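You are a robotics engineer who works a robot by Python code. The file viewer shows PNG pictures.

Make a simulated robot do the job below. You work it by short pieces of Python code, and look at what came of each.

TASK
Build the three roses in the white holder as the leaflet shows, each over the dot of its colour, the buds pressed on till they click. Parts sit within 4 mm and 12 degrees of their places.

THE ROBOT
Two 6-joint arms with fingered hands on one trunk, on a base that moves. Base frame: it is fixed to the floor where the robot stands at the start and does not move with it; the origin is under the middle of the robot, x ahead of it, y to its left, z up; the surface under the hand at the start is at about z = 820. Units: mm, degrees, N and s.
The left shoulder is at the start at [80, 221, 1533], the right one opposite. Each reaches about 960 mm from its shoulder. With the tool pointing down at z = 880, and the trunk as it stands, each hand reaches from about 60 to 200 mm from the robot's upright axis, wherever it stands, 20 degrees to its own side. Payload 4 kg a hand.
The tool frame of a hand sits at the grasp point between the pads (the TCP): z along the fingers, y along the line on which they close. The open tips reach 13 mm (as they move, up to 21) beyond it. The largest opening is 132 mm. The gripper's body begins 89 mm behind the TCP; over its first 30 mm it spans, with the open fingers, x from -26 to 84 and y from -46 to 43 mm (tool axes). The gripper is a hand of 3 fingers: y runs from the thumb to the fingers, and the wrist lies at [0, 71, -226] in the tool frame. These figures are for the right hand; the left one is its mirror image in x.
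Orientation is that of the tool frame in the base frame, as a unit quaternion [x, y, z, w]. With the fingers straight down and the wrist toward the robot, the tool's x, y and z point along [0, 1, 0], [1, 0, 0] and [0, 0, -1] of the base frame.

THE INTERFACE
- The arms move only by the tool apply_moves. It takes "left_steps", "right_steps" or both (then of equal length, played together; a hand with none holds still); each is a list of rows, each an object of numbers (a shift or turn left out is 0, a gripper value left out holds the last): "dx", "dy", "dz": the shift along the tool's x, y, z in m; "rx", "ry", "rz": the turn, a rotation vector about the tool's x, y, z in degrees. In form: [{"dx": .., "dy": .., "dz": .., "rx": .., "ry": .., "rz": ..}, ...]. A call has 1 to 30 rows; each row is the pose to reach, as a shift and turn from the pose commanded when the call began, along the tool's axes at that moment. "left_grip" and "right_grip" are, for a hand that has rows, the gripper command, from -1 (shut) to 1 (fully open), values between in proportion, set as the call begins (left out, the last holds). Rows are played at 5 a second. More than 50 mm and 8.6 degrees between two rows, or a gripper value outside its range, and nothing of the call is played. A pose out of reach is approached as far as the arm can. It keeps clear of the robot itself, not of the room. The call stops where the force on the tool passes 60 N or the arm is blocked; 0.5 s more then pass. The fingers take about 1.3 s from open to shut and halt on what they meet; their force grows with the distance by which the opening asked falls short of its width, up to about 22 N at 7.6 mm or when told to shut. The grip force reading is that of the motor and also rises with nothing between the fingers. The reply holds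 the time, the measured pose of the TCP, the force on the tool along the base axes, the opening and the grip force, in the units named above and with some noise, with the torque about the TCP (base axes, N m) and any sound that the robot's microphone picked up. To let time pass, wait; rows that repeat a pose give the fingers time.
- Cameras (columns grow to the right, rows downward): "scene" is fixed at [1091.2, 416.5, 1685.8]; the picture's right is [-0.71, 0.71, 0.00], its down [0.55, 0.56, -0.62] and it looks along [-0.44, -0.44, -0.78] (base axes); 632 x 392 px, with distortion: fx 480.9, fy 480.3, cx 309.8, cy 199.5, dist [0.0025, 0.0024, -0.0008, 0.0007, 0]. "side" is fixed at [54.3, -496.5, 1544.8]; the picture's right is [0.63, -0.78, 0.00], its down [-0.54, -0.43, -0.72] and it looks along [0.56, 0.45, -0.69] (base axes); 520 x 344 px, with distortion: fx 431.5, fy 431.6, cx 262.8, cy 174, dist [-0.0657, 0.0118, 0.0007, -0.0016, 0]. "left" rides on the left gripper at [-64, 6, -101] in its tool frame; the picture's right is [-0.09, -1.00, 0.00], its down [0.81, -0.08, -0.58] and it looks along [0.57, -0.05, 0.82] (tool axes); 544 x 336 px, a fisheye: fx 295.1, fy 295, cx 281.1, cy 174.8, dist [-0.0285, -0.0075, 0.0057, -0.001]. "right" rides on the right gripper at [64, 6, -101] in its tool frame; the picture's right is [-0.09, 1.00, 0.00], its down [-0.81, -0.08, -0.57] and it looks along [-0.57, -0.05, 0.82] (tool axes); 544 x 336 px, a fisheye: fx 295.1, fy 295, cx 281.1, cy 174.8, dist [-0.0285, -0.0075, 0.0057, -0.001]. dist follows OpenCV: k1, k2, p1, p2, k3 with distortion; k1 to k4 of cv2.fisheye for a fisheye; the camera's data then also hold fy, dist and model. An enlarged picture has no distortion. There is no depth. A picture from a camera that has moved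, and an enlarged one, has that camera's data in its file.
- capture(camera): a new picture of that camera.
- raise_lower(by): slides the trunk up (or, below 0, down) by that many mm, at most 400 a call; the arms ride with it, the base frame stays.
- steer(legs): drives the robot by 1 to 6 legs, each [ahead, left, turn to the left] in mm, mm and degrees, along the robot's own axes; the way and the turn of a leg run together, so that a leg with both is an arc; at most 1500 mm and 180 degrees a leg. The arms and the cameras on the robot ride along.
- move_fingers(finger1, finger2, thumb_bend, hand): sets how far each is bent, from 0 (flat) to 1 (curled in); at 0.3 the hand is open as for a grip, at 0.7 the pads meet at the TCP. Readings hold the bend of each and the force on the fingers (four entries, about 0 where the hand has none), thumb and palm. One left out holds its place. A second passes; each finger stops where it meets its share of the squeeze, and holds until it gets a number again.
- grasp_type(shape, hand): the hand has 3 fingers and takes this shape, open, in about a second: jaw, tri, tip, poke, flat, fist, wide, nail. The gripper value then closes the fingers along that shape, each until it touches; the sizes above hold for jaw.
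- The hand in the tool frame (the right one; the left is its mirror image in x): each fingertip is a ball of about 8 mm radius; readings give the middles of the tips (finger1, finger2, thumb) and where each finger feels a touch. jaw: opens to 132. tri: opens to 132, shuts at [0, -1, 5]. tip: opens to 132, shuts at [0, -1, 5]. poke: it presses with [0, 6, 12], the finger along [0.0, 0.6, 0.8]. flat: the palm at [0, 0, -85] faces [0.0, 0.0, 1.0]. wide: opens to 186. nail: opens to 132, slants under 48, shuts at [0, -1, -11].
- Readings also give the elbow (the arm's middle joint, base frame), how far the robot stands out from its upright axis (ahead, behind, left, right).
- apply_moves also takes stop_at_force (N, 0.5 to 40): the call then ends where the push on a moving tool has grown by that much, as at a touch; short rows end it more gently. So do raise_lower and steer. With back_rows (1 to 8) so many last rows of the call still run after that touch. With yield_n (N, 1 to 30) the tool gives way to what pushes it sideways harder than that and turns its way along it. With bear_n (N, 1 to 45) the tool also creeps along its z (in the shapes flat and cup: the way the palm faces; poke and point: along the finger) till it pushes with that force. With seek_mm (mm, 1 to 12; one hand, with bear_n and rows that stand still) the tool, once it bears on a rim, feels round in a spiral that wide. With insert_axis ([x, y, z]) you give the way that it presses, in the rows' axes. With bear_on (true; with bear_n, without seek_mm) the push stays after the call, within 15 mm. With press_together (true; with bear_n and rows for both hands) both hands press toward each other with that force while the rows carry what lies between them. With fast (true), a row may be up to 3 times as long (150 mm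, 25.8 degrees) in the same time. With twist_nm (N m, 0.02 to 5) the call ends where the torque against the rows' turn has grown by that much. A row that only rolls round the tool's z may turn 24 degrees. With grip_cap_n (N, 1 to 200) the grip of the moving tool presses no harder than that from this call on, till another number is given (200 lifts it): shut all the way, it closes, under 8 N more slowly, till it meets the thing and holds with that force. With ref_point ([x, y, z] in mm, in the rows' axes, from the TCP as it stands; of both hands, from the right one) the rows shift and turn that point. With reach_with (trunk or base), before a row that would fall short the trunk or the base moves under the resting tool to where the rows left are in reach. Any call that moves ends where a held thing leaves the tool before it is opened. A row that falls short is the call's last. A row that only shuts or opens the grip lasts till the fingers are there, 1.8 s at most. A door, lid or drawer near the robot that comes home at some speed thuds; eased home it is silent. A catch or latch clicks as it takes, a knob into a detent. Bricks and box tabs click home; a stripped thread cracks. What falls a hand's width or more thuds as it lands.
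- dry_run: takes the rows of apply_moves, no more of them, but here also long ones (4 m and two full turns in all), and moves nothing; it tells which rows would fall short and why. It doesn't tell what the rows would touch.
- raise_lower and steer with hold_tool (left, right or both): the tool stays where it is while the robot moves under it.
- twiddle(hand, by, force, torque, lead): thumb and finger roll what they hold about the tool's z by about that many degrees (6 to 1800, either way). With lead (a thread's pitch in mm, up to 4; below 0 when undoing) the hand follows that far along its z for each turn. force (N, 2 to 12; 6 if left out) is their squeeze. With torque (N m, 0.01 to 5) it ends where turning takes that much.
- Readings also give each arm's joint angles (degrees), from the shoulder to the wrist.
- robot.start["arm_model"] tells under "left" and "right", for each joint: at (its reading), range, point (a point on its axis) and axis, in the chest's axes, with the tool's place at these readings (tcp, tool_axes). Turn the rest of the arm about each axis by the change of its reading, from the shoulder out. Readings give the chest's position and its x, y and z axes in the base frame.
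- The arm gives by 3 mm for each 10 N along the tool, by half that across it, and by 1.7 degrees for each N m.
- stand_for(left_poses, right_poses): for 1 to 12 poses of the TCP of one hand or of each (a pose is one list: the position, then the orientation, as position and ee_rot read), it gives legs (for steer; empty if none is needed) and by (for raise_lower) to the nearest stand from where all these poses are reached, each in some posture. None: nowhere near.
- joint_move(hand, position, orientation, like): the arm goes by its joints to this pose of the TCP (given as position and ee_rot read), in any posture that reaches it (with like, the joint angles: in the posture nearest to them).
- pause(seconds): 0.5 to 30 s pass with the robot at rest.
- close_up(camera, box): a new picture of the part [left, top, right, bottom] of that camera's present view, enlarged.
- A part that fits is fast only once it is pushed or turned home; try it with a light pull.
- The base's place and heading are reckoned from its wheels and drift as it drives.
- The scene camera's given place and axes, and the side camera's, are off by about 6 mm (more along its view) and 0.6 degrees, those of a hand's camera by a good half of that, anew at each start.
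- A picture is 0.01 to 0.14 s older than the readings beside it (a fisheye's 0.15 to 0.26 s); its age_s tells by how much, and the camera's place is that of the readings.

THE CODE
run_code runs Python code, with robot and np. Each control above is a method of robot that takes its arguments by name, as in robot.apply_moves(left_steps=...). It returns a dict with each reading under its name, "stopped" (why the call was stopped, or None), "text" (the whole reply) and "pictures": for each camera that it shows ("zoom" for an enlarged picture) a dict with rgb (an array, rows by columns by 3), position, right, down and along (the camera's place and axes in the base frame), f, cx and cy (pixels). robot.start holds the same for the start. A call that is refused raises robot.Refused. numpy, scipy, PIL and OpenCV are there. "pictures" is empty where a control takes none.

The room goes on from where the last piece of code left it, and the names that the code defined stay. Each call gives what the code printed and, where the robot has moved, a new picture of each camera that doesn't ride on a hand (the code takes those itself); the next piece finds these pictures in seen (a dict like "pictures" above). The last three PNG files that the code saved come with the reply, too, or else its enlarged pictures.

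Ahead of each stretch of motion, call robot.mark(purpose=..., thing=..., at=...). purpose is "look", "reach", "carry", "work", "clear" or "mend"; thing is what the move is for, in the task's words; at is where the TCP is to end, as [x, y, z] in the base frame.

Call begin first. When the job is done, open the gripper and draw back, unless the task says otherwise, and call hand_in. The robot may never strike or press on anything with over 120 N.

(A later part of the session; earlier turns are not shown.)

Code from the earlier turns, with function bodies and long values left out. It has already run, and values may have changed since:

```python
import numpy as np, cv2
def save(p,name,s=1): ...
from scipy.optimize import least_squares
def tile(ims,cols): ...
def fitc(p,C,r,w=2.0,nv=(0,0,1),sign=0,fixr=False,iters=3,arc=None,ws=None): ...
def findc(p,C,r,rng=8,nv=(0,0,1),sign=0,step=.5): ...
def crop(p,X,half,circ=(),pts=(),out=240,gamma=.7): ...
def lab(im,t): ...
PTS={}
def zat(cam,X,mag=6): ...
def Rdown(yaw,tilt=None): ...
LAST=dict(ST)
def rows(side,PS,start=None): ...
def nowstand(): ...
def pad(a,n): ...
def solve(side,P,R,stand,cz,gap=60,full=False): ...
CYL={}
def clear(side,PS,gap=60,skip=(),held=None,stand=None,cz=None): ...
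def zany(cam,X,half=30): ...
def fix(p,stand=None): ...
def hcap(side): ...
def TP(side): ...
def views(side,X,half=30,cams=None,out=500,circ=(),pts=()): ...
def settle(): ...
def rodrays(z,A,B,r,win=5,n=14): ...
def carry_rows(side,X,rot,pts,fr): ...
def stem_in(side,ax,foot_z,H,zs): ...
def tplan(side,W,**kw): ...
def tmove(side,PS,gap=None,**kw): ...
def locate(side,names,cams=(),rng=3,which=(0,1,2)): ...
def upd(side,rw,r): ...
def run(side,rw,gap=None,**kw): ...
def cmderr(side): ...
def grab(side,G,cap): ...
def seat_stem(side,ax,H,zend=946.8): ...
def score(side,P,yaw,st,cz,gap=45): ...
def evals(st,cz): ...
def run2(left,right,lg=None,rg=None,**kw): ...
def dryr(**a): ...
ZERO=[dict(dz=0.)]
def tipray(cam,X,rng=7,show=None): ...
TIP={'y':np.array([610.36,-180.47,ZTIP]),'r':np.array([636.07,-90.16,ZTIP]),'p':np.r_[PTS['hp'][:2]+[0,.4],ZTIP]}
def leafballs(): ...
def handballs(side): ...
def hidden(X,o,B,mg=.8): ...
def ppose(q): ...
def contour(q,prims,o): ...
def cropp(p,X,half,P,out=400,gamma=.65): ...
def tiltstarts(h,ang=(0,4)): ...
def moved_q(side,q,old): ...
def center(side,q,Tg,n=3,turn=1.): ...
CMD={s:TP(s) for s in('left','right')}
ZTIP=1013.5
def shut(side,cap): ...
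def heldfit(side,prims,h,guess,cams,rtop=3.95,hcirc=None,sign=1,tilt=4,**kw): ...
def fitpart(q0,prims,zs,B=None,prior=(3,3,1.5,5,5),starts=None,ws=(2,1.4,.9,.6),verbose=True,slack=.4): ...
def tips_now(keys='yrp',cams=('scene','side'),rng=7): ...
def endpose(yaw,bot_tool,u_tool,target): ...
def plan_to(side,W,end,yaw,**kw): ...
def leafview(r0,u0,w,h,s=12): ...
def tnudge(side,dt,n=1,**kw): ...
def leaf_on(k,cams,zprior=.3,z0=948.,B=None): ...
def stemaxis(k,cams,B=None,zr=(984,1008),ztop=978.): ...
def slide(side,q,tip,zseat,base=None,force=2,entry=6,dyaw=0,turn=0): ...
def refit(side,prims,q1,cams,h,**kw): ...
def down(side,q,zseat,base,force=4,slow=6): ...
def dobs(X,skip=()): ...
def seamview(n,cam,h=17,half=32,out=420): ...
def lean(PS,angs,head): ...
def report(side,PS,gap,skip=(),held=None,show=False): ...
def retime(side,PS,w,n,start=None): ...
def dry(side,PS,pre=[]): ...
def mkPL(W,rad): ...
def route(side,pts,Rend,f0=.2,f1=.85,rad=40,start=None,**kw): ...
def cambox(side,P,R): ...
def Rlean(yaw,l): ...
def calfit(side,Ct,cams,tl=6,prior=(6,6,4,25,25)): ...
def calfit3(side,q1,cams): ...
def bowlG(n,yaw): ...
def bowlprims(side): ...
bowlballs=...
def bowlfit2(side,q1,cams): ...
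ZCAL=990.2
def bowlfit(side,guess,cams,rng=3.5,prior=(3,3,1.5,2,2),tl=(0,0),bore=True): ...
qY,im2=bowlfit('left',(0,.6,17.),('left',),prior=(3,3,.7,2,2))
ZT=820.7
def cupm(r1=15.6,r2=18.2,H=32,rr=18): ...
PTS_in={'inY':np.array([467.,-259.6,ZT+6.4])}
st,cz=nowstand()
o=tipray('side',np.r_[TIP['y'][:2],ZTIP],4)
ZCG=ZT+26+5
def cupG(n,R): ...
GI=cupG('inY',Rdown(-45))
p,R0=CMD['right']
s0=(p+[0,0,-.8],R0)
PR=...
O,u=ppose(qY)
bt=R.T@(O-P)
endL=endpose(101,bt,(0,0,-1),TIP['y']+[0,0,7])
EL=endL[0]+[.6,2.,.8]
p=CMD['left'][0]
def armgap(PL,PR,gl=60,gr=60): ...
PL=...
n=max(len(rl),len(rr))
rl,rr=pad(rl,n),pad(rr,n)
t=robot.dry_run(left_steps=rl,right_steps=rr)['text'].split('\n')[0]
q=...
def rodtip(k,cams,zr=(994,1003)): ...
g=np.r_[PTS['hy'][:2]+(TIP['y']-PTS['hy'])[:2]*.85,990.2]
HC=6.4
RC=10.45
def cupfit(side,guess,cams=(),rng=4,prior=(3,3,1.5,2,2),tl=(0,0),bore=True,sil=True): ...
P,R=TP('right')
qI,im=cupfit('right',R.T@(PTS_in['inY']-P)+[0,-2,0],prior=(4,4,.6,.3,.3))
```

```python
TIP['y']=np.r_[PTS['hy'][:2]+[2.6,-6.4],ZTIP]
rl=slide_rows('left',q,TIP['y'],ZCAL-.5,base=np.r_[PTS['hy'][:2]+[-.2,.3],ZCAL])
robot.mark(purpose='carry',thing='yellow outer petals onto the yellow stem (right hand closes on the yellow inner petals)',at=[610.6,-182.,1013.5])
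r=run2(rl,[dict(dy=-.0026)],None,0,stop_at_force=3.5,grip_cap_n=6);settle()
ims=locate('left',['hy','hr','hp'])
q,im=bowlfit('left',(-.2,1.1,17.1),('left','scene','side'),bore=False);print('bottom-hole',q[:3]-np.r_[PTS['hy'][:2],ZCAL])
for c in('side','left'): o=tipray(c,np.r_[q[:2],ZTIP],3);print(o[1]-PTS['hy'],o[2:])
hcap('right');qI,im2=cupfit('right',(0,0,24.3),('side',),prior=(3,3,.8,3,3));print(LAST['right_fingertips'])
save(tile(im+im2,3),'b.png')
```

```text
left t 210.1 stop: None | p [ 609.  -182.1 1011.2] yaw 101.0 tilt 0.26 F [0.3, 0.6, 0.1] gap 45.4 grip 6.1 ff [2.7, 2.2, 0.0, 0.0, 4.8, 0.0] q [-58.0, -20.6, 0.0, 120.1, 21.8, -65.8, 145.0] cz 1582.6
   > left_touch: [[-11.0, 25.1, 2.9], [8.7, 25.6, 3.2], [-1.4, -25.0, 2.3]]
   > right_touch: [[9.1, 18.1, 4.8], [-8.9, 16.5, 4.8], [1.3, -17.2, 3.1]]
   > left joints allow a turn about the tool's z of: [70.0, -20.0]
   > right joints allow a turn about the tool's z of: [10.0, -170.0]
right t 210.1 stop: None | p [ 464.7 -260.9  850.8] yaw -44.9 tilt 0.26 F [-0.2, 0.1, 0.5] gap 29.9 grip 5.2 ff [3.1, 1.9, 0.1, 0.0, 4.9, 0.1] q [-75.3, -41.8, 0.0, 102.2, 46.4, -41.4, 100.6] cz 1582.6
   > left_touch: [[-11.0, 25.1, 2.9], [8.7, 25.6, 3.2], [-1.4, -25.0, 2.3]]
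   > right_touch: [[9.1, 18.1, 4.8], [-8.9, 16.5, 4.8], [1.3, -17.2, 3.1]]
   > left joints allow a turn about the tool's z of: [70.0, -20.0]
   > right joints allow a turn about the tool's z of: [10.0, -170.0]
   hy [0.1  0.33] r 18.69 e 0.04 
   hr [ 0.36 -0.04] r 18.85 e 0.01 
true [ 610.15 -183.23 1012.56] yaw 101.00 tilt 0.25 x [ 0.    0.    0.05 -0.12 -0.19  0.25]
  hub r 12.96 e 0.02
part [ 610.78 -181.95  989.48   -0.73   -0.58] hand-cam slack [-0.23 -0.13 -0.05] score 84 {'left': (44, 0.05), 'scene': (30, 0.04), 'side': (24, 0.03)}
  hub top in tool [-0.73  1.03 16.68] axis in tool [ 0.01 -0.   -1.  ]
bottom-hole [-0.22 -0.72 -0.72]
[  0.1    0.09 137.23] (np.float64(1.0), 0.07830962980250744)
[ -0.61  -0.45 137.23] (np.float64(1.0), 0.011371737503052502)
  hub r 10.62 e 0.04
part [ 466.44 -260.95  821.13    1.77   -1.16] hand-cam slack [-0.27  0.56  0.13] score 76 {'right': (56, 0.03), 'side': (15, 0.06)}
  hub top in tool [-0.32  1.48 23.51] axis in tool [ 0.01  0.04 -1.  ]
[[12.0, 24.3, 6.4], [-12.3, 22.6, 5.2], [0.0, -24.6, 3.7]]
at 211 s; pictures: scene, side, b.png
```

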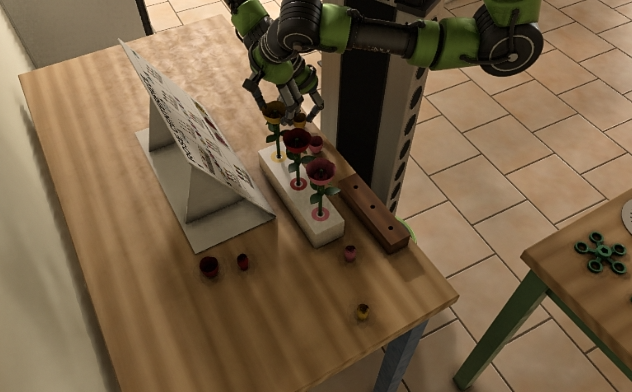

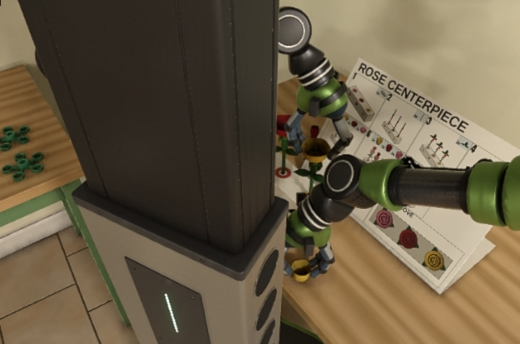

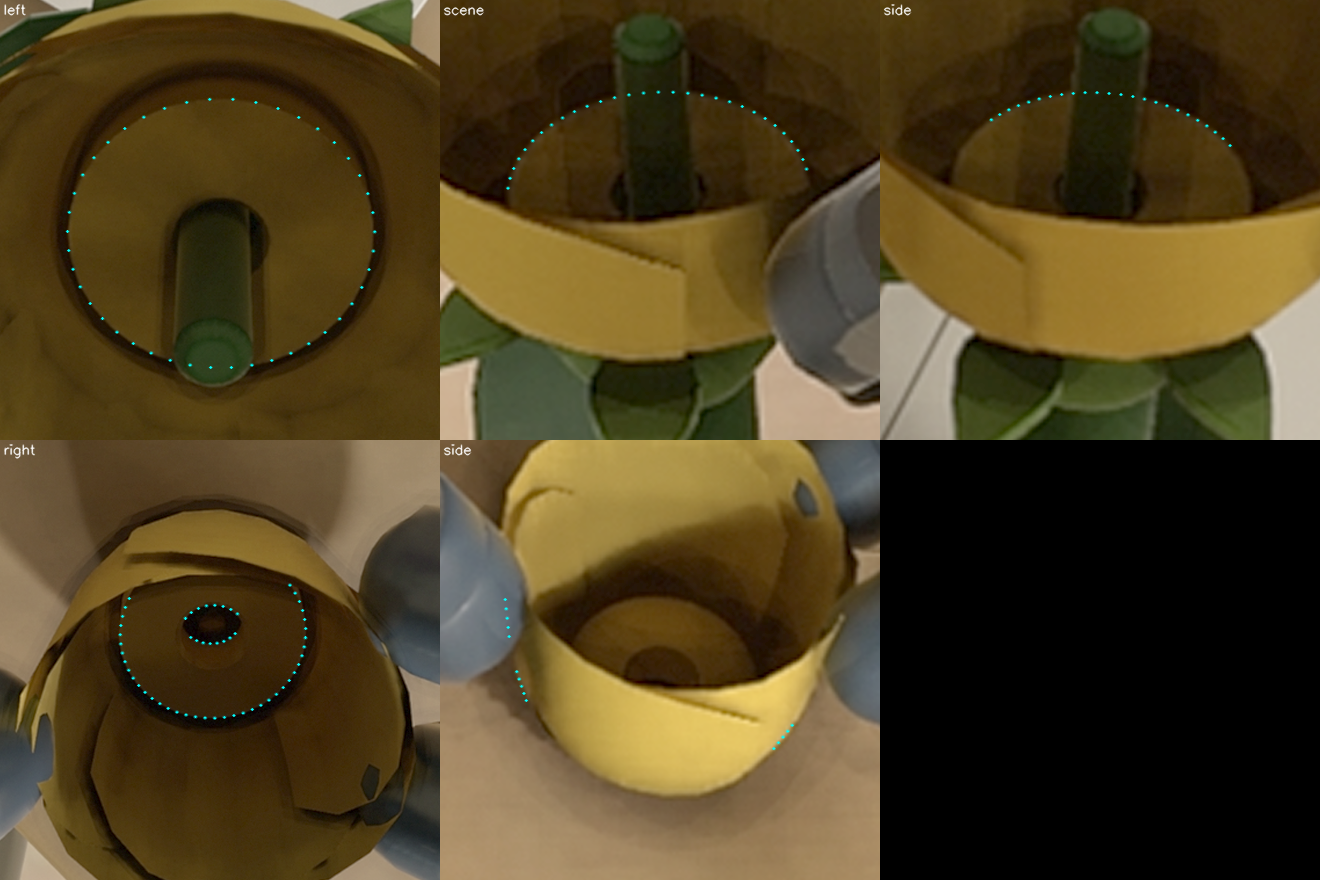

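```python
ims=tips_now('rp',('scene','side'),4)
for k in 'rp':
    g=np.r_[TIP[k][:2],996.];z=zat('scene',g);v=g-z['position'];an=np.degrees(np.arctan2(v[1],v[0]));C,r_,e=fitc(z,g,13,1.5,sign=-1,fixr=True,arc=(an-95,an+95));d=C-g;al=d[:2]@v[:2]/np.linalg.norm(v[:2])
    print(k,'hub offset',d,'-> hub top z %.2f'%(996+al*-v[2]/np.linalg.norm(v[:2])),e)
im=[]
for n,g in(('inR',(895,-85)),('inP',(500,-173))):
    zs={'scene':zat('scene',np.r_[g,838.])};qq,i_=fitpart(np.r_[g,ZT,0,0],cupm(15.8,18.5,32.3,18.3),zs,None,prior=(8,8,.05,.05,.05),ws=(3,2,1.2,.8),starts=[np.r_[a,b,0,0,0] for a in(-3,0,3) for b in(-3,0,3)]);im+=i_;PTS_in[n]=np.r_[qq[:2],ZT+HC];CYL[n]=(qq[0],qq[1],19,855)
g=PTS_in['inR'];z=zat('scene',g);v=g-z['position'];an=np.degrees(np.arctan2(v[1],v[0]));C,r_,e=fitc(z,g,RC+.1,1.5,sign=-1,fixr=True,arc=(an-95,an+95));print(C-g,e);im.append(crop(z,g,26,circ=[(C,RC)],out=440,gamma=.5))
save(tile(im,3),'b.png')
for yaw in(80,90,100,110,120,135,150):
    PS=[(np.r_[g[:2],z],Rdown(yaw)) for z in(1000,960,920,880,851)];o=solve('left',PS[-1][0],PS[-1][1],st,cz+3,70)
    print(yaw,None if o is None else (o[0].round(),round(o[1])),clear('left',PS,70,skip=('inR',))[:3])
```

```text
r [('scene', array([ 0.1, -1. ]), np.float64(0.99), 0.09), ('side', array([ 1.05, -0.88]), np.float64(0.52), 0.16)]
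p [('scene', array([-0.19, -0.99]), np.float64(0.93), 0.08)]
r hub offset [0.3  1.21 0.  ] -> hub top z 994.88 0.0768271502243737
p hub offset [1.12 0.49 0.  ] -> hub top z 994.67 0.05164184586639127
part [896.24 -85.82 820.7   -0.    -0.  ] hand-cam slack [0. 0. 0.] score 19 {'scene': (44, 0.18)}
part [ 499.38 -171.89  820.7    -0.     -0.  ] hand-cam slack [0. 0. 0.] score 22 {'scene': (44, 0.15)}
[1.37 1.18 0.  ] 0.07590679077117338
80 (array([-21.,  27.,   0.,  35.,  43., -70.,  72.]), 33) [('leaflet', (14, 1)), ('budR', (31, 4)), ('rp_', (120, 4))]
90 (array([-21.,  24.,   0.,  41.,  44., -65.,  81.]), 39) [('leaflet', (19, 1)), ('budR', (22, 4)), ('rp_', (107, 4))]
100 (array([-21.,  21.,   0.,  46.,  44., -60.,  90.]), 44) [('budR', (14, 4)), ('leaflet', (19, 1)), ('rp_', (97, 4))]
110 (array([-22.,  18.,   0.,  50.,  43., -54.,  99.]), 48) [('budR', (6, 4)), ('leaflet', (19, 1)), ('rp_', (89, 4))]
120 (array([-23.,  16.,   0.,  53.,  40., -48., 110.]), 51) [('budR', (1, 4)), ('leaflet', (19, 1)), ('rp_', (81, 4))]
135 (array([-25.,  14.,   0.,  57.,  32., -39., 129.]), 43) [('budR', (1, 4)), ('leaflet', (19, 1)), ('rp_', (72, 4))]
150 (array([-27.,  12.,   0.,  58.,  17., -33., 155.]), 17) [('budR', (0, 4)), ('leaflet', (7, 4)), ('rp_', (67, 4))]
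at 211 s; pictures: b.png
```

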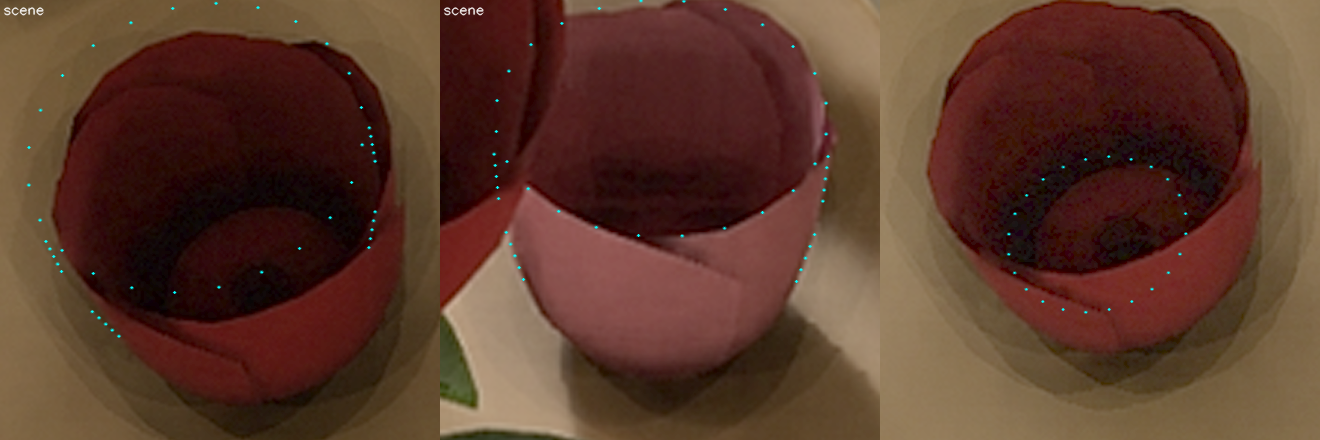

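```python
ZBH=994.8
g=np.array([895.3,-81.2,ZT+HC]);z=zat('scene',g);v=g-z['position'];an=np.degrees(np.arctan2(v[1],v[0]));C,r_,e=fitc(z,g,RC+.1,2,sign=-1,fixr=True,arc=(an-90,an+90));print(C,e)
PTS_in['inR']=C;CYL['inR']=(C[0],C[1],19,855);im=[crop(z,C+[0,0,10],28,circ=[(C,RC),(C+[0,0,26],18.3)],out=440,gamma=.5)]
for n in('budP','budY','budR'):
    X=np.array([CYL[n][0],CYL[n][1],840.]);im.append(lab(crop(zat('scene',X),X,28,out=440,gamma=.6,pts=[X-[0,0,19.3]]),n))
X=np.array([840,-42,840.]);im.append(lab(crop(zat('side',X),X,28,out=440,gamma=.6,pts=[X-[0,0,19.3]]),'budR side'))
for n in('budP','budY','budR'):
    X=np.array([CYL[n][0],CYL[n][1],840.]);z=zany('left',X,30)
    if z is not None: im.append(lab(crop(z,X,28,out=440,gamma=.6,pts=[X-[0,0,19.3]]),n+' left'))
save(tile(im,4),'b.png')
```

```text
[896.03 -81.1  827.1 ] 0.07930084806563786
at 211 s; pictures: b.png
```

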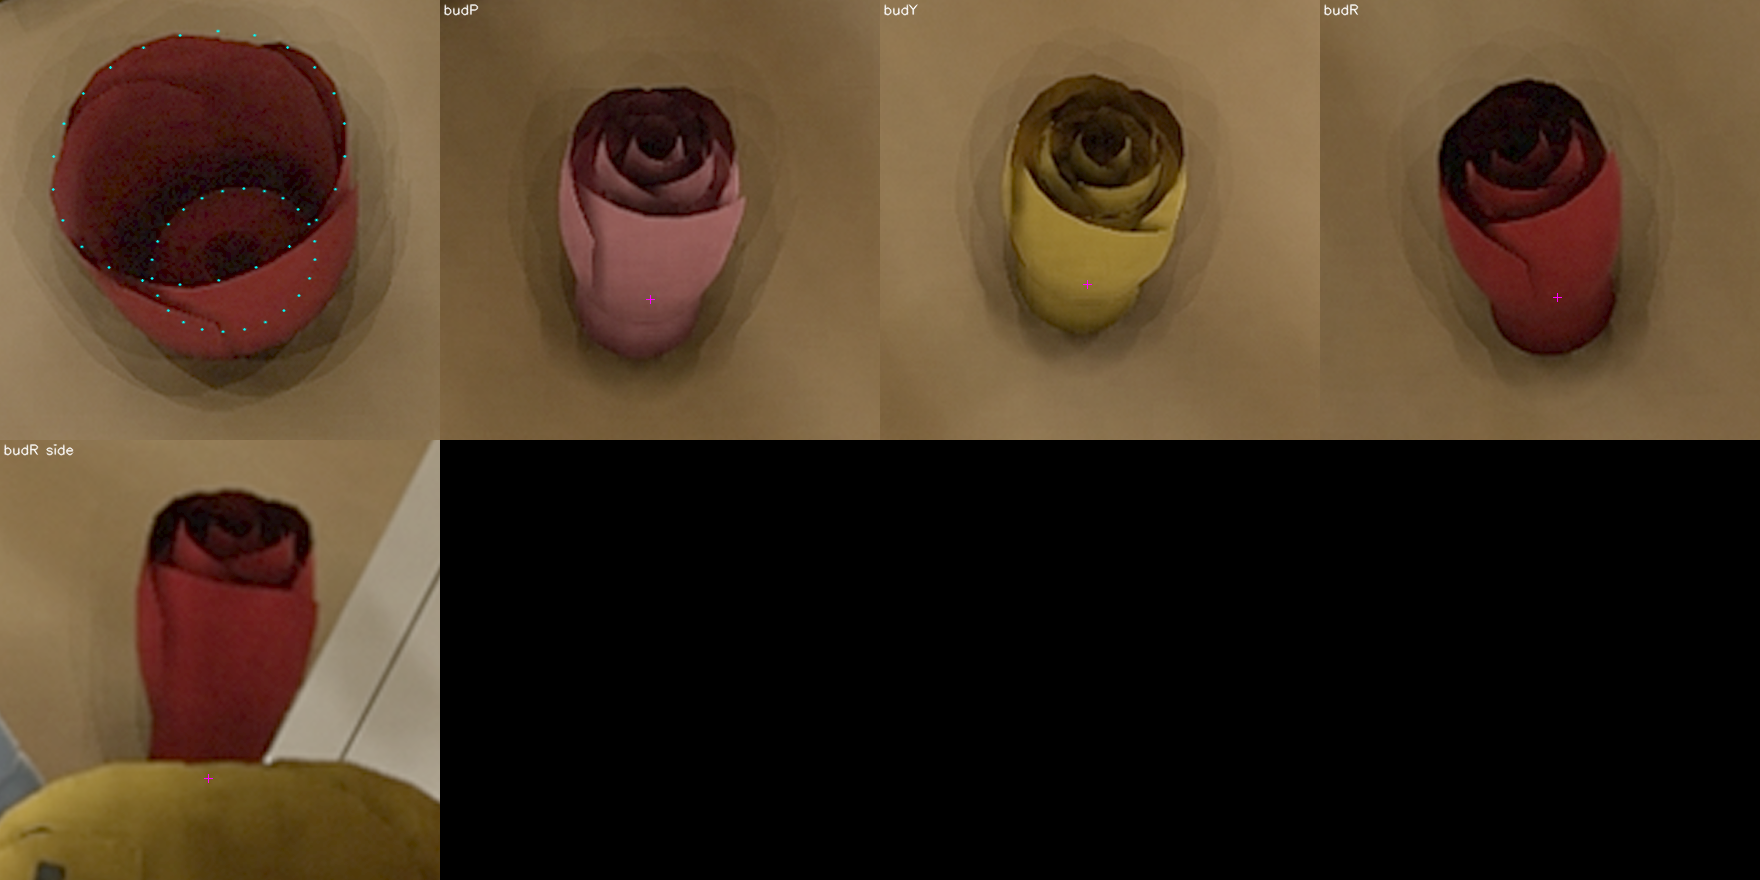

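```python
cupballs=[([11*np.cos(a),11*np.sin(a),z],8) for a in np.arange(8)*np.pi/4 for z in(4,13)]+[([5*np.cos(a),5*np.sin(a),22],8) for a in np.arange(6)*np.pi/3]
for k in 'yrp': CYL['r'+k+'_']=(*PTS['h'+k][:2],29,1018);CYL['r'+k]=(*PTS['h'+k][:2],5,1015)
CYL.pop('inY',None);cmderr('left');cmderr('right');TIP['y']=np.r_[PTS['hy'][:2]+[0,-.3],ZTIP]
GI=cupG('inR',Rdown(88));p,R0=CMD['left'];s0=(p+[0,.2,-1.],R0)
PL=[(p+[0,.1,-.6],R0),s0]+route('left',[p+[0,0,58],(700,-40,1070),(850,-20,1020),(GI[0],GI[1]+14,935),GI+[0,0,50],GI+[0,0,.8]],Rdown(88),.15,.7,rad=[25,60,60,30,20,0],start=s0,v0=7)
report('left',PL,70,skip=('ry',))
P,R=TP('right');O,u=ppose(qI);bt=R.T@(O-P);ut=R.T@u;ut=(ut+[0,0,-1])/2;print(bt,ut)
endR=endpose(-55,bt,ut,TIP['y']+[0,0,15.5]);ER=endR[0]+[0,0,.5];p=CMD['right'][0]
PR=route('right',[p+[0,0,70],(500,-262,1030),(ER[0]-40,ER[1]-28,ER[2]+16),ER+[0,0,14],ER],endR[1],.2,.8,rad=[40,50,25,10,0],v0=8)
report('right',PR,30,held=cupballs)
for w in(2,4):
    print(w,armgap(PL,[CMD['right']]*w+PR,70,30))
w=3;rl=rows('left',PL,start=CMD['left']);rr=ZERO*w+rows('right',PR,start=CMD['right']);n=max(len(rl),len(rr));rl,rr=pad(rl,n),pad(rr,n)
t=robot.dry_run(left_steps=rl,right_steps=rr)['text'].split('\n')[0];print(t)
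```

```text
true-cmd [-0.37 -2.06 -1.02] [ 0.22 -0.1  -0.  ]
true-cmd [ 0.71 -2.25 -1.16] [ 0.17 -0.23 -0.02]
left rows 21 joint margin 15@11 leaflet 16@15 max dq 10 end q [-20.  24.   0.  42.  44. -67.  79.]
   clear [('rr_', (10, 1)), ('leaflet', (16, 15)), ('inR', (16, 20)), ('budR', (25, 20))] steps 41 2.2
[-0.4   1.24 29.9 ] [ 0.01  0.02 -1.  ]
right rows 14 joint margin 6@8 leaflet 148@13 max dq 10 end q [-32. -29.   0. 134.  39. -97. 106.]
   clear [('ry_', (11, 13)), ('ry', (14, 13)), ('rr_', (53, 13)), ('inP', (55, 0))] steps 39 2.4
2 [48, 48, 48, 48, 48, 58, 84, 100, 116, 129, 129, 134, 132, 119, 111, 103, 97, 94, 94, 95, 95]
4 [48, 48, 47, 47, 47, 59, 87, 123, 150, 170, 192, 184, 159, 139, 120, 104, 96, 94, 94, 95, 95]
every row is in reach
at 211 s; pictures: scene, side
```

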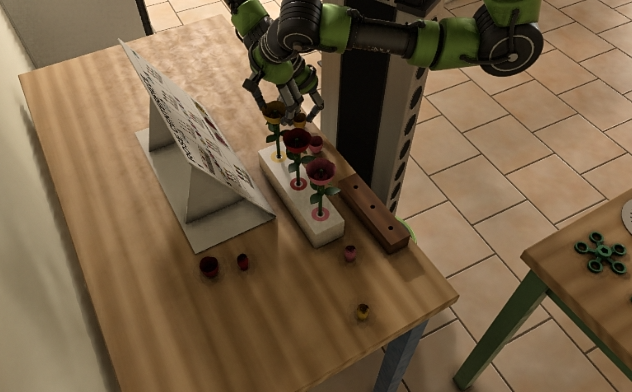

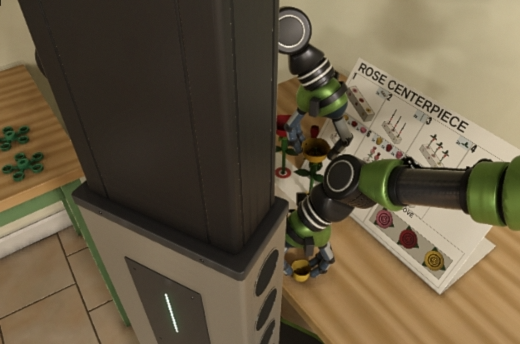

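```python
w=4;rl=rows('left',PL,start=CMD['left']);rr=ZERO*w+rows('right',PR,start=CMD['right']);n=max(len(rl),len(rr));rl,rr=pad(rl,n),pad(rr,n)
robot.mark(purpose='carry',thing='yellow inner petals to the yellow stem (right hand); left hand lets go and reaches for the red inner petals',at=[float(v) for v in ER])
r=run2(rl,rr,68,None);settle()
if not r['stopped']:
    ims=locate('right',['hy','hr','hp'])
    ims2=tips_now('y',('scene','side'),4)
    q,im=cupfit('right',(-.3,1.4,23.5),('scene','side'));print('bottom-tip',q[:3]-TIP['y'])
    hcap('left');P,R=TP('left');qI,im2=cupfit('left',R.T@(PTS_in['inR']-P),prior=(4,4,.6,.3,.3))
    save(tile(im+im2,4),'b.png');save(tile(views('right',TIP['y']+[0,0,10],50,('right','scene','side'),out=470,pts=[TIP['y']]),3),'a.png')
```

```text
left t 216.2 stop: None | p [894.2 -80.9 850.2] yaw 88.3 tilt 0.16 F [-0.6, 0.3, -0.9] gap 67.5 grip 0.1 ff [0.0, 0.0, 0.0, 0.0, 0.0, 0.0] q [-20.6, 23.0, 0.0, 42.5, 43.8, -66.7, 79.2] cz 1582.7
   > right_touch: [[9.2, 18.1, 3.7], [-8.6, 17.3, 4.5], [0.9, -17.1, 2.9]]
   > left joints allow a turn about the tool's z of: [30.0, -70.0]
   > right joints allow a turn about the tool's z of: [50.0, -30.0]
right t 216.2 stop: None | p [ 609.  -181.1 1059.8] yaw -54.8 tilt 1.08 F [-0.3, 0.0, 0.0] gap 30.8 grip 5.9 ff [3.7, 1.9, 0.0, 0.1, 5.4, 0.0] q [-33.1, -29.7, 0.0, 134.1, 38.4, -95.2, 105.7] cz 1582.7
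   > right_touch: [[9.2, 18.1, 3.7], [-8.6, 17.3, 4.5], [0.9, -17.1, 2.9]]
   > left joints allow a turn about the tool's z of: [30.0, -70.0]
   > right joints allow a turn about the tool's z of: [50.0, -30.0]
   hy [-2.13  0.12] r 19.34 e 0.07 REJECTED
Traceback (most recent call last):
  File "code154", line 5, in <module>
    ims=locate('right',['hy','hr','hp'])
  File "code51", line 14, in locate
    bundle(0,only=[CURSTOP[side]]);P,R=TP(side);print('true',P,'yaw %.2f tilt %.2f'%(yawof(R),tiltof(R)),'x',STOPS[CURSTOP[side]]['x']);return ims
    ~~~~~~^^^^^^^^^^^^^^^^^^^^^^^^
  File "code32", line 51, in bundle
    x0=np.concatenate(list(V.values())).astype(float);P0={n:PTS[n].copy() for n in PTS}
       ~~~~~~~~~~~~~~^^^^^^^^^^^^^^^^^^
ValueError: need at least one array to concatenate
at 217 s; pictures: scene, side, 1066_zoom.png
```

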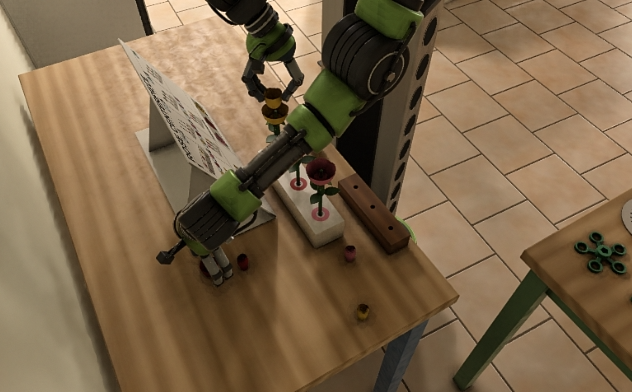

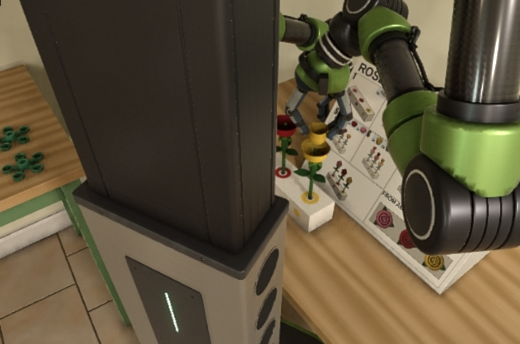

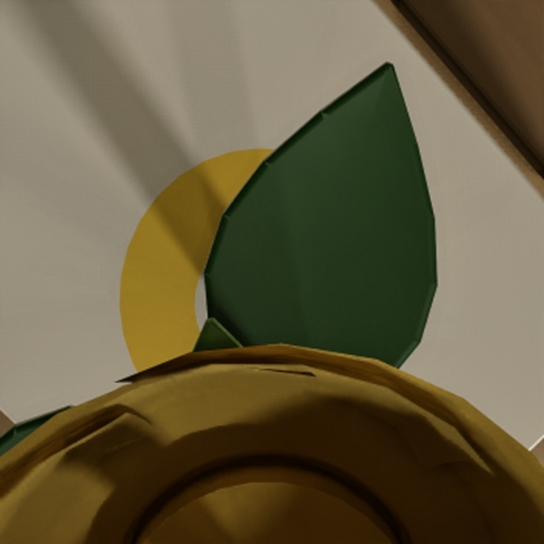

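```python
ims=locate('right',[],cams=('scene','side'))
ims2=tips_now('y',('scene','side'),4)
q,im=cupfit('right',(-.3,1.4,23.5),('scene','side'));print('bottom-tip',q[:3]-TIP['y'])
hcap('left');P,R=TP('left');qI,im2=cupfit('left',R.T@(PTS_in['inR']-P),prior=(4,4,.6,.3,.3))
save(tile(im+im2,4),'b.png');save(tile(views('right',TIP['y']+[0,0,10],50,('right','scene','side'),out=470,pts=[TIP['y']]),3),'a.png');save(tile(ims+ims2,8),'c.png')
```

```text
scene 0 off [0.48 1.38 0.08] e 0.17
scene 1 off [ 0.58  3.54 -0.51] e 0.17
scene 2 off [1.1  3.69 0.31] e 0.28
side 0 off [ 0.11  2.04 -0.44] e 0.24
side 1 off [ 1.09  1.79 -1.61] e 0.17
side 2 off [ 0.07  2.73 -0.22] e 0.16
  resid ball1 scene [1.24 0.56]
  resid ball2 scene [ 1.5  -0.36]
  resid ball1 side [0.31 1.23]
true [ 611.84 -181.69 1060.07] yaw -54.94 tilt 1.13 x [-0.03 -0.01  0.01  1.96 -1.3   0.26]
y [('scene', array([-0.53,  0.1 ]), np.float64(0.58), 0.07), ('side', array([-0.31,  0.46]), np.float64(1.0), 0.14)]
  hub r 10.54 e 0.03
part [ 613.19 -182.29 1030.67    1.3     0.35] hand-cam slack [-0.44  0.01  0.23] score 74 {'right': (56, 0.03), 'scene': (14, 0.16), 'side': (12, 0.16)}
  hub top in tool [ 0.77  0.88 23.03] axis in tool [ 0.03  0.03 -1.  ]
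bottom-tip [ 2.5  -1.52 17.17]
  hub r 10.51 e 0.03
part [895.11 -80.91 820.75  -0.02  -0.01] hand-cam slack [-0.    0.    0.02] score 59 {'left': (56, 0.04)}
  hub top in tool [ 0.63  0.8  23.68] axis in tool [ 0.  0. -1.]
at 217 s; pictures: b.png, a.png, c.png
```

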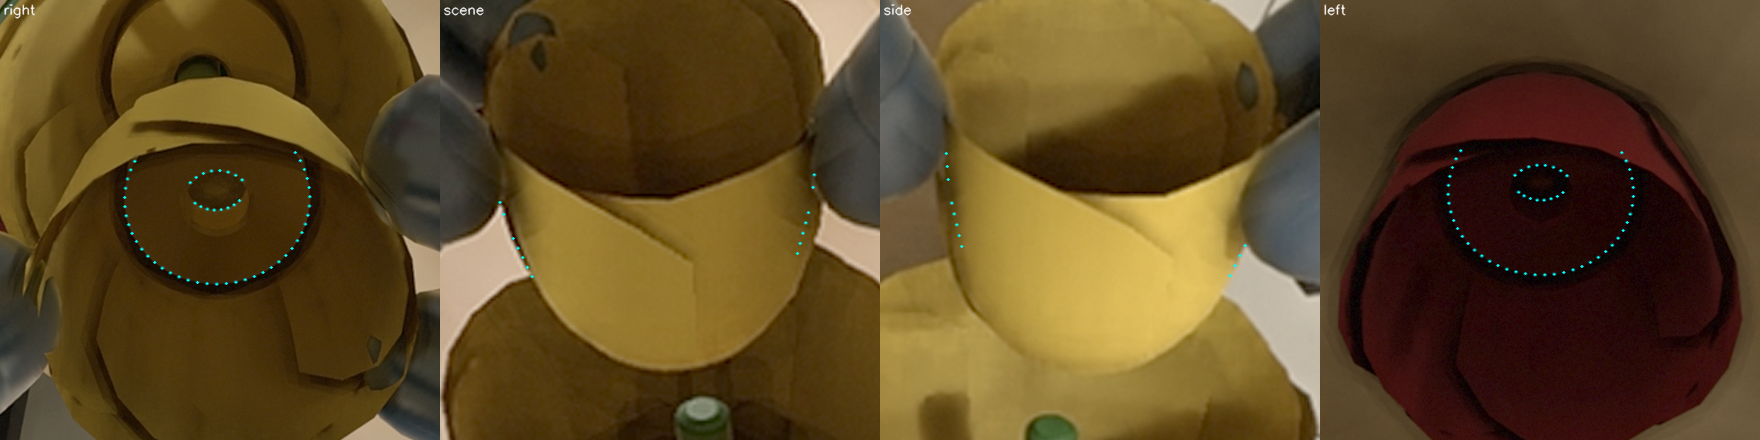

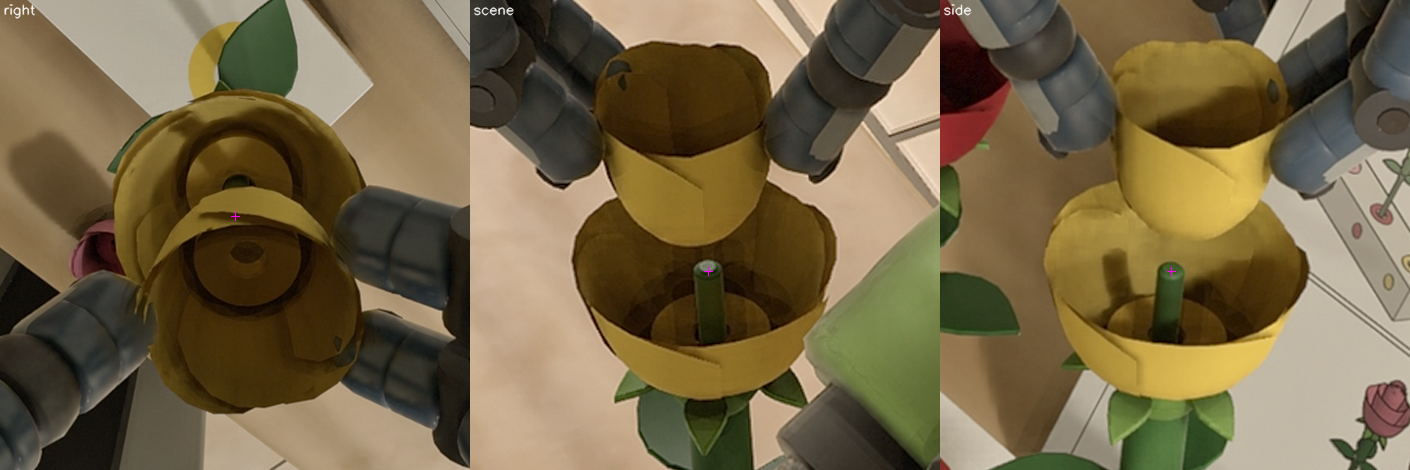

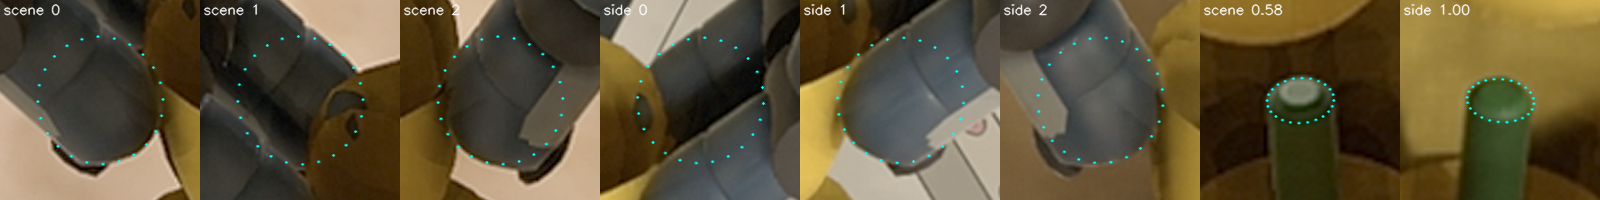

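```python
def hubcheck(side,k):
    g=np.r_[TIP[k][:2],ZBH];z=zany(side,g,22);v=z['position']-g;an=np.degrees(np.arctan2(v[1],v[0]))
    C,r_,e=fitc(z,g,13,2.5,sign=-1,arc=(an-100,an+100));print('  bowl hub seen by hand - tip',(C-g)[:2],'r %.2f e %.2f'%(r_,e));return C-g,crop(z,C,20,circ=[(C,r_)],out=440)
d,im=hubcheck('right','y');save(im,'b.png')
print(LAST['right_fingertips'])
```

```text
bowl hub seen by hand - tip [-0.37 -1.48] r 13.14 e 0.01
[[12.3, 23.9, 4.7], [-12.3, 22.6, 5.2], [0.0, -24.6, 3.7]]
at 217 s; pictures: b.png
```

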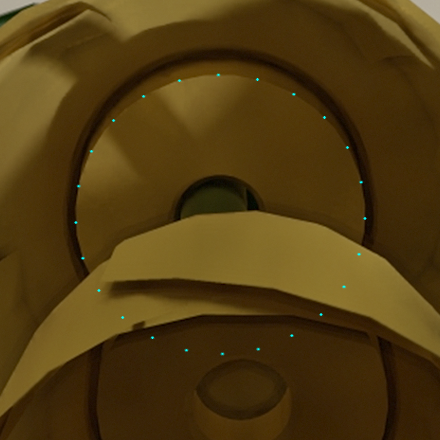

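```python
q_=q.copy();q_[:2]=TIP['y'][:2]+[2.3,-1.1]
rr=slide_rows('right',q_,TIP['y'],1003.2,base=np.r_[PTS['hy'][:2],1003])
print([np.round([w['dx']*1e3,w['dy']*1e3,w['dz']*1e3],1).tolist() for w in rr])
robot.mark(purpose='carry',thing='yellow inner petals onto the yellow stem (left hand closes on the red inner petals)',at=[610.,-181.,1032.6])
r=run2([dict(dx=.0004,dy=.0004,dz=-.0015)],rr,0,None,stop_at_force=3,grip_cap_n=6);settle()
ims=locate('right',[],cams=('scene','side'))
q,im=cupfit('right',(.3,1,23.),('scene','side'),bore=False);print('bottom-hole',q[:3]-np.r_[PTS['hy'][:2],ZBH])
hcap('left');qI,im2=cupfit('left',(0,.5,25),prior=(4,4,1,2,2))
save(tile(im+im2,4),'b.png');save(tile(views('right',TIP['y']+[0,0,5],50,('right','scene','side'),out=470),3),'a.png')
```

```text
[[-0.5, -0.9, 3.5], [-1.0, -1.8, 7.0], [-1.3, -2.4, 10.6], [-1.3, -2.5, 14.1], [-1.3, -2.5, 16.1], [-1.4, -2.6, 18.1], [-1.4, -2.6, 20.1], [-1.4, -2.5, 22.1], [-1.4, -2.3, 24.9], [-1.4, -2.2, 27.4]]
left t 219.0 stop: None | p [894.  -81.5 851.3] yaw 88.3 tilt 0.16 F [0.2, -0.2, 0.0] gap 31.2 grip 5.8 ff [2.8, 2.9, 0.1, 0.1, 5.4, 0.0] q [-20.5, 22.7, 0.0, 43.2, 43.7, -67.0, 79.5] cz 1582.8
   > left_touch: [[-8.8, 19.2, 3.8], [8.9, 17.6, 4.7], [-1.4, -17.5, 2.7]]
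   > right_touch: [[11.4, 19.0, 5.9], [-8.6, 16.5, 4.7], [0.2, -19.0, 5.9]]
   > left joints allow a turn about the tool's z of: [30.0, -70.0]
   > right joints allow a turn about the tool's z of: [50.0, -30.0]
right t 219.0 stop: None | p [ 607.3 -181.7 1031. ] yaw -54.7 tilt 0.99 F [0.6, 1.4, 2.7] gap 29.9 grip 5.9 ff [4.4, 2.5, 0.0, 0.0, 6.9, 0.0] q [-33.7, -30.5, 0.0, 129.8, 38.2, -90.9, 103.0] cz 1582.8
   > left_touch: [[-8.8, 19.2, 3.8], [8.9, 17.6, 4.7], [-1.4, -17.5, 2.7]]
   > right_touch: [[11.4, 19.0, 5.9], [-8.6, 16.5, 4.7], [0.2, -19.0, 5.9]]
   > left joints allow a turn about the tool's z of: [30.0, -70.0]
   > right joints allow a turn about the tool's z of: [50.0, -30.0]
scene 0 off [-0.58  0.79 -0.89] e 0.22
scene 1 off [ 0.05  1.79 -0.52] e 0.09
scene 2 off [ 0.42  2.13 -0.06] e 0.21
side 0 off [ 1.22  2.69 -1.85] e 0.35
side 1 off [ 0.96  0.81 -1.24] e 0.15
side 2 off [-0.24  1.35  0.23] e 0.17
  resid ball0 side [-1.42  1.21]
  resid ball2 side [-0.01 -1.25]
true [ 609.72 -181.69 1031.74] yaw -54.89 tilt 1.12 x [-0.03 -0.03  0.    1.11 -0.79  0.87]
  hub r 10.51 e 0.02
part [ 611.04 -182.23 1003.07   -0.43    0.05] hand-cam slack [ 0.09  0.23 -0.08] score 60 {'right': (40, 0.02), 'scene': (12, 0.1), 'side': (11, 0.33)}
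  hub top in tool [ 0.6   0.75 22.29] axis in tool [ 0.    0.01 -1.  ]
bottom-hole [ 0.03 -1.    8.27]
  hub r 10.53 e 0.05
part [895.3  -81.06 820.91  -0.34   0.47] hand-cam slack [ 0.   -0.    0.05] score 59 {'left': (56, 0.05)}
  hub top in tool [ 0.11  1.05 24.68] axis in tool [ 0.01  0.01 -1.  ]
at 220 s; pictures: scene, side, b.png, a.png
```

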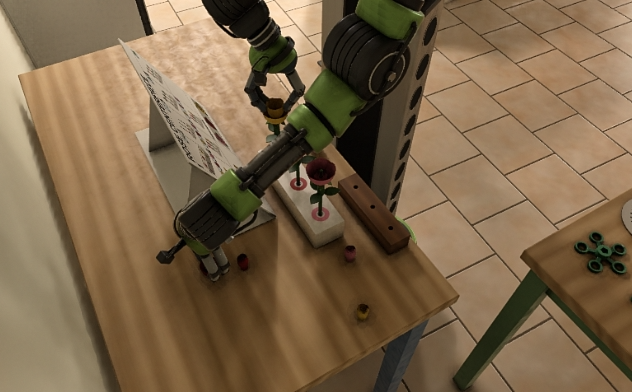

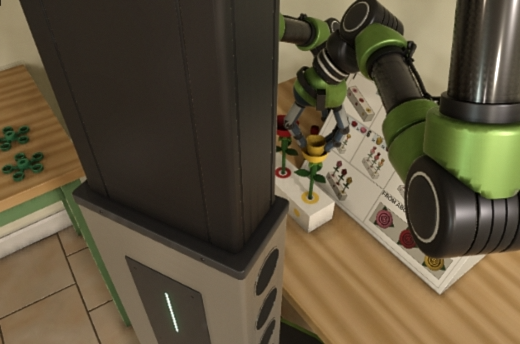

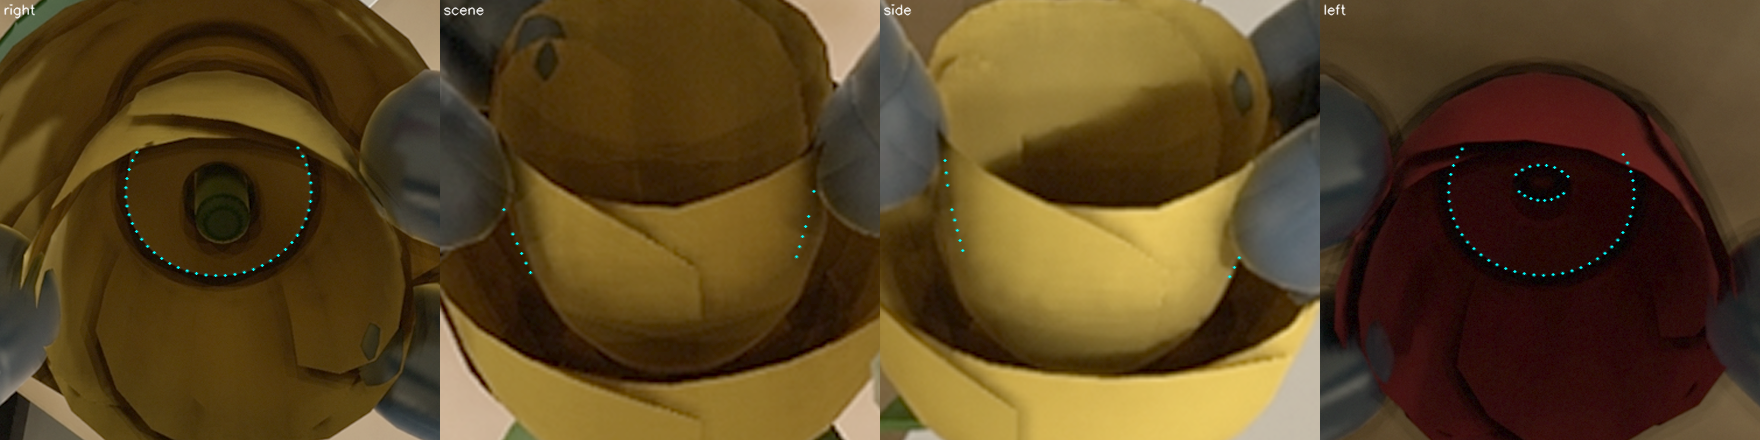

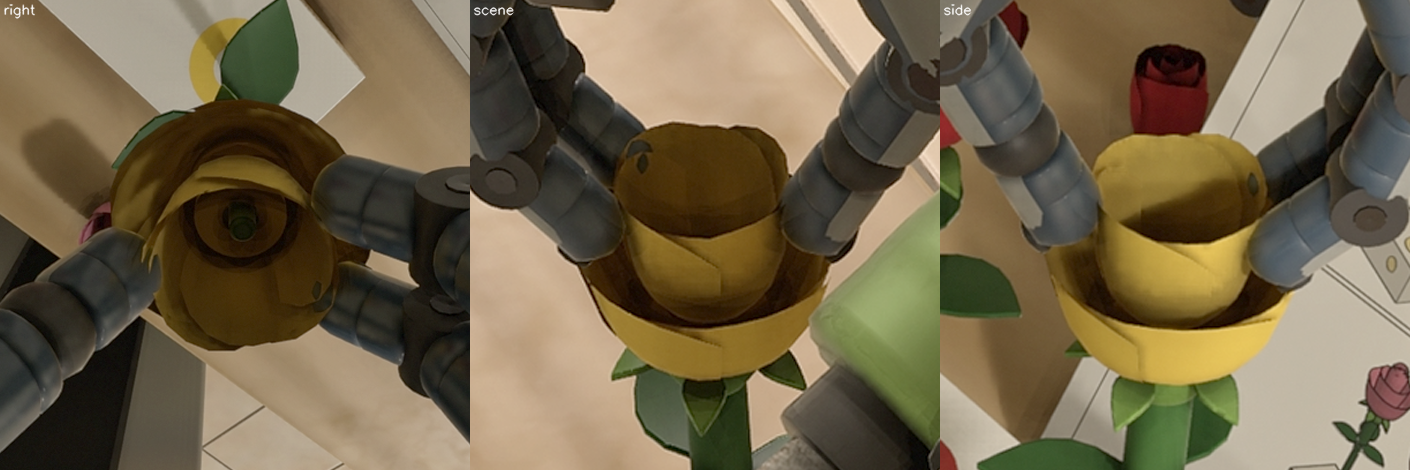

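```python
o=tipray('side',np.r_[TIP['r'][:2],ZTIP],3);print(o[1]-PTS['hr'],o[2:],TIP['r']-PTS['hr'])
CYL['ryc']=(*PTS['hy'][:2],19.5,1030);CYL.pop('inR',None);cmderr('left');cmderr('right')
RI=lean([(0,Rdown(-48))],[3],-10)[0][1];GI=np.r_[PTS_in['inP'][:2],ZCG-4]-RI@[0,.6,5];up_=-RI[:,2];print(GI)
p,R0=CMD['right'];s0=(p+[0,0,1.6],R0)
PR=[(p+[0,0,1.3],R0),s0]+route('right',[p+[0,0,42],(520,-190,1068),GI+up_*140+[-14,0,0],GI+up_*50,GI+up_*1.],RI,.15,.5,rad=[15,40,40,30,0],start=s0,v0=7,vmax=36)
report('right',PR,56,skip=('ry','ryc'));print(clear('right',PR[5:],56))
P,R=TP('left');O,u=ppose(qI);bt=R.T@(O-P);print(bt)
endL=endpose(100,bt,(0,0,-1),TIP['r']+[0,0,10]);EL=endL[0]+[.6,2.,.8];p=CMD['left'][0]
PL=route('left',[p+[0,2,50],(p[0]-5,p[1]+22,940),(830,-10,1050),(EL[0]+50,EL[1]+25,EL[2]+22),EL+[0,0,16],EL],endL[1],.25,.85,rad=[20,30,50,25,10,0],v0=8)
report('left',PL,31,held=cupballs)
print(armgap(PL,PR,31,56))
rl=rows('left',PL,start=CMD['left']);rr=rows('right',PR,start=CMD['right']);n=max(len(rl),len(rr));rl,rr=pad(rl,n),pad(rr,n)
t=robot.dry_run(left_steps=rl,right_steps=rr)['text'].split('\n')[0];print(t)
```

```text
[ -3.66  -2.75 137.21] (np.float64(0.0), 0.044742568011184904) [  0.1   -1.   137.21]
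true-cmd [-0.23 -1.24 -2.02] [0.15 0.16 0.24]
true-cmd [ 1.55 -2.41 -0.17] [-0.03  0.01  0.12]
[ 498.72 -171.4   852.67]
right rows 17 joint margin 8@6 leaflet 128@0 max dq 11 end q [-69. -31.   0. 100.  38. -50. 107.]
   clear [('inP', (9, 15)), ('leaves', (17, 16)), ('holder', (21, 16)), ('rr_', (41, 0))] steps 34 2.5
[('inP', (9, 10)), ('leaves', (17, 11)), ('ryc', (19, 11)), ('ry_', (20, 11))]
[ 0.05  0.99 31.08]
left rows 16 joint margin 15@13 leaflet 15@4 max dq 11 end q [-34. -24.   0. 130.  33. -83. 126.]
   clear [('rr_', (7, 15)), ('rr', (10, 15)), ('leaflet', (15, 4)), ('budR', (25, 0))] steps 41 2.3
[103, 102, 100, 101, 105, 113, 120, 123, 123, 129, 141, 111, 84, 63, 58, 59, 59]
every row is in reach
at 220 s; pictures: scene, side, 1104_zoom.png
```

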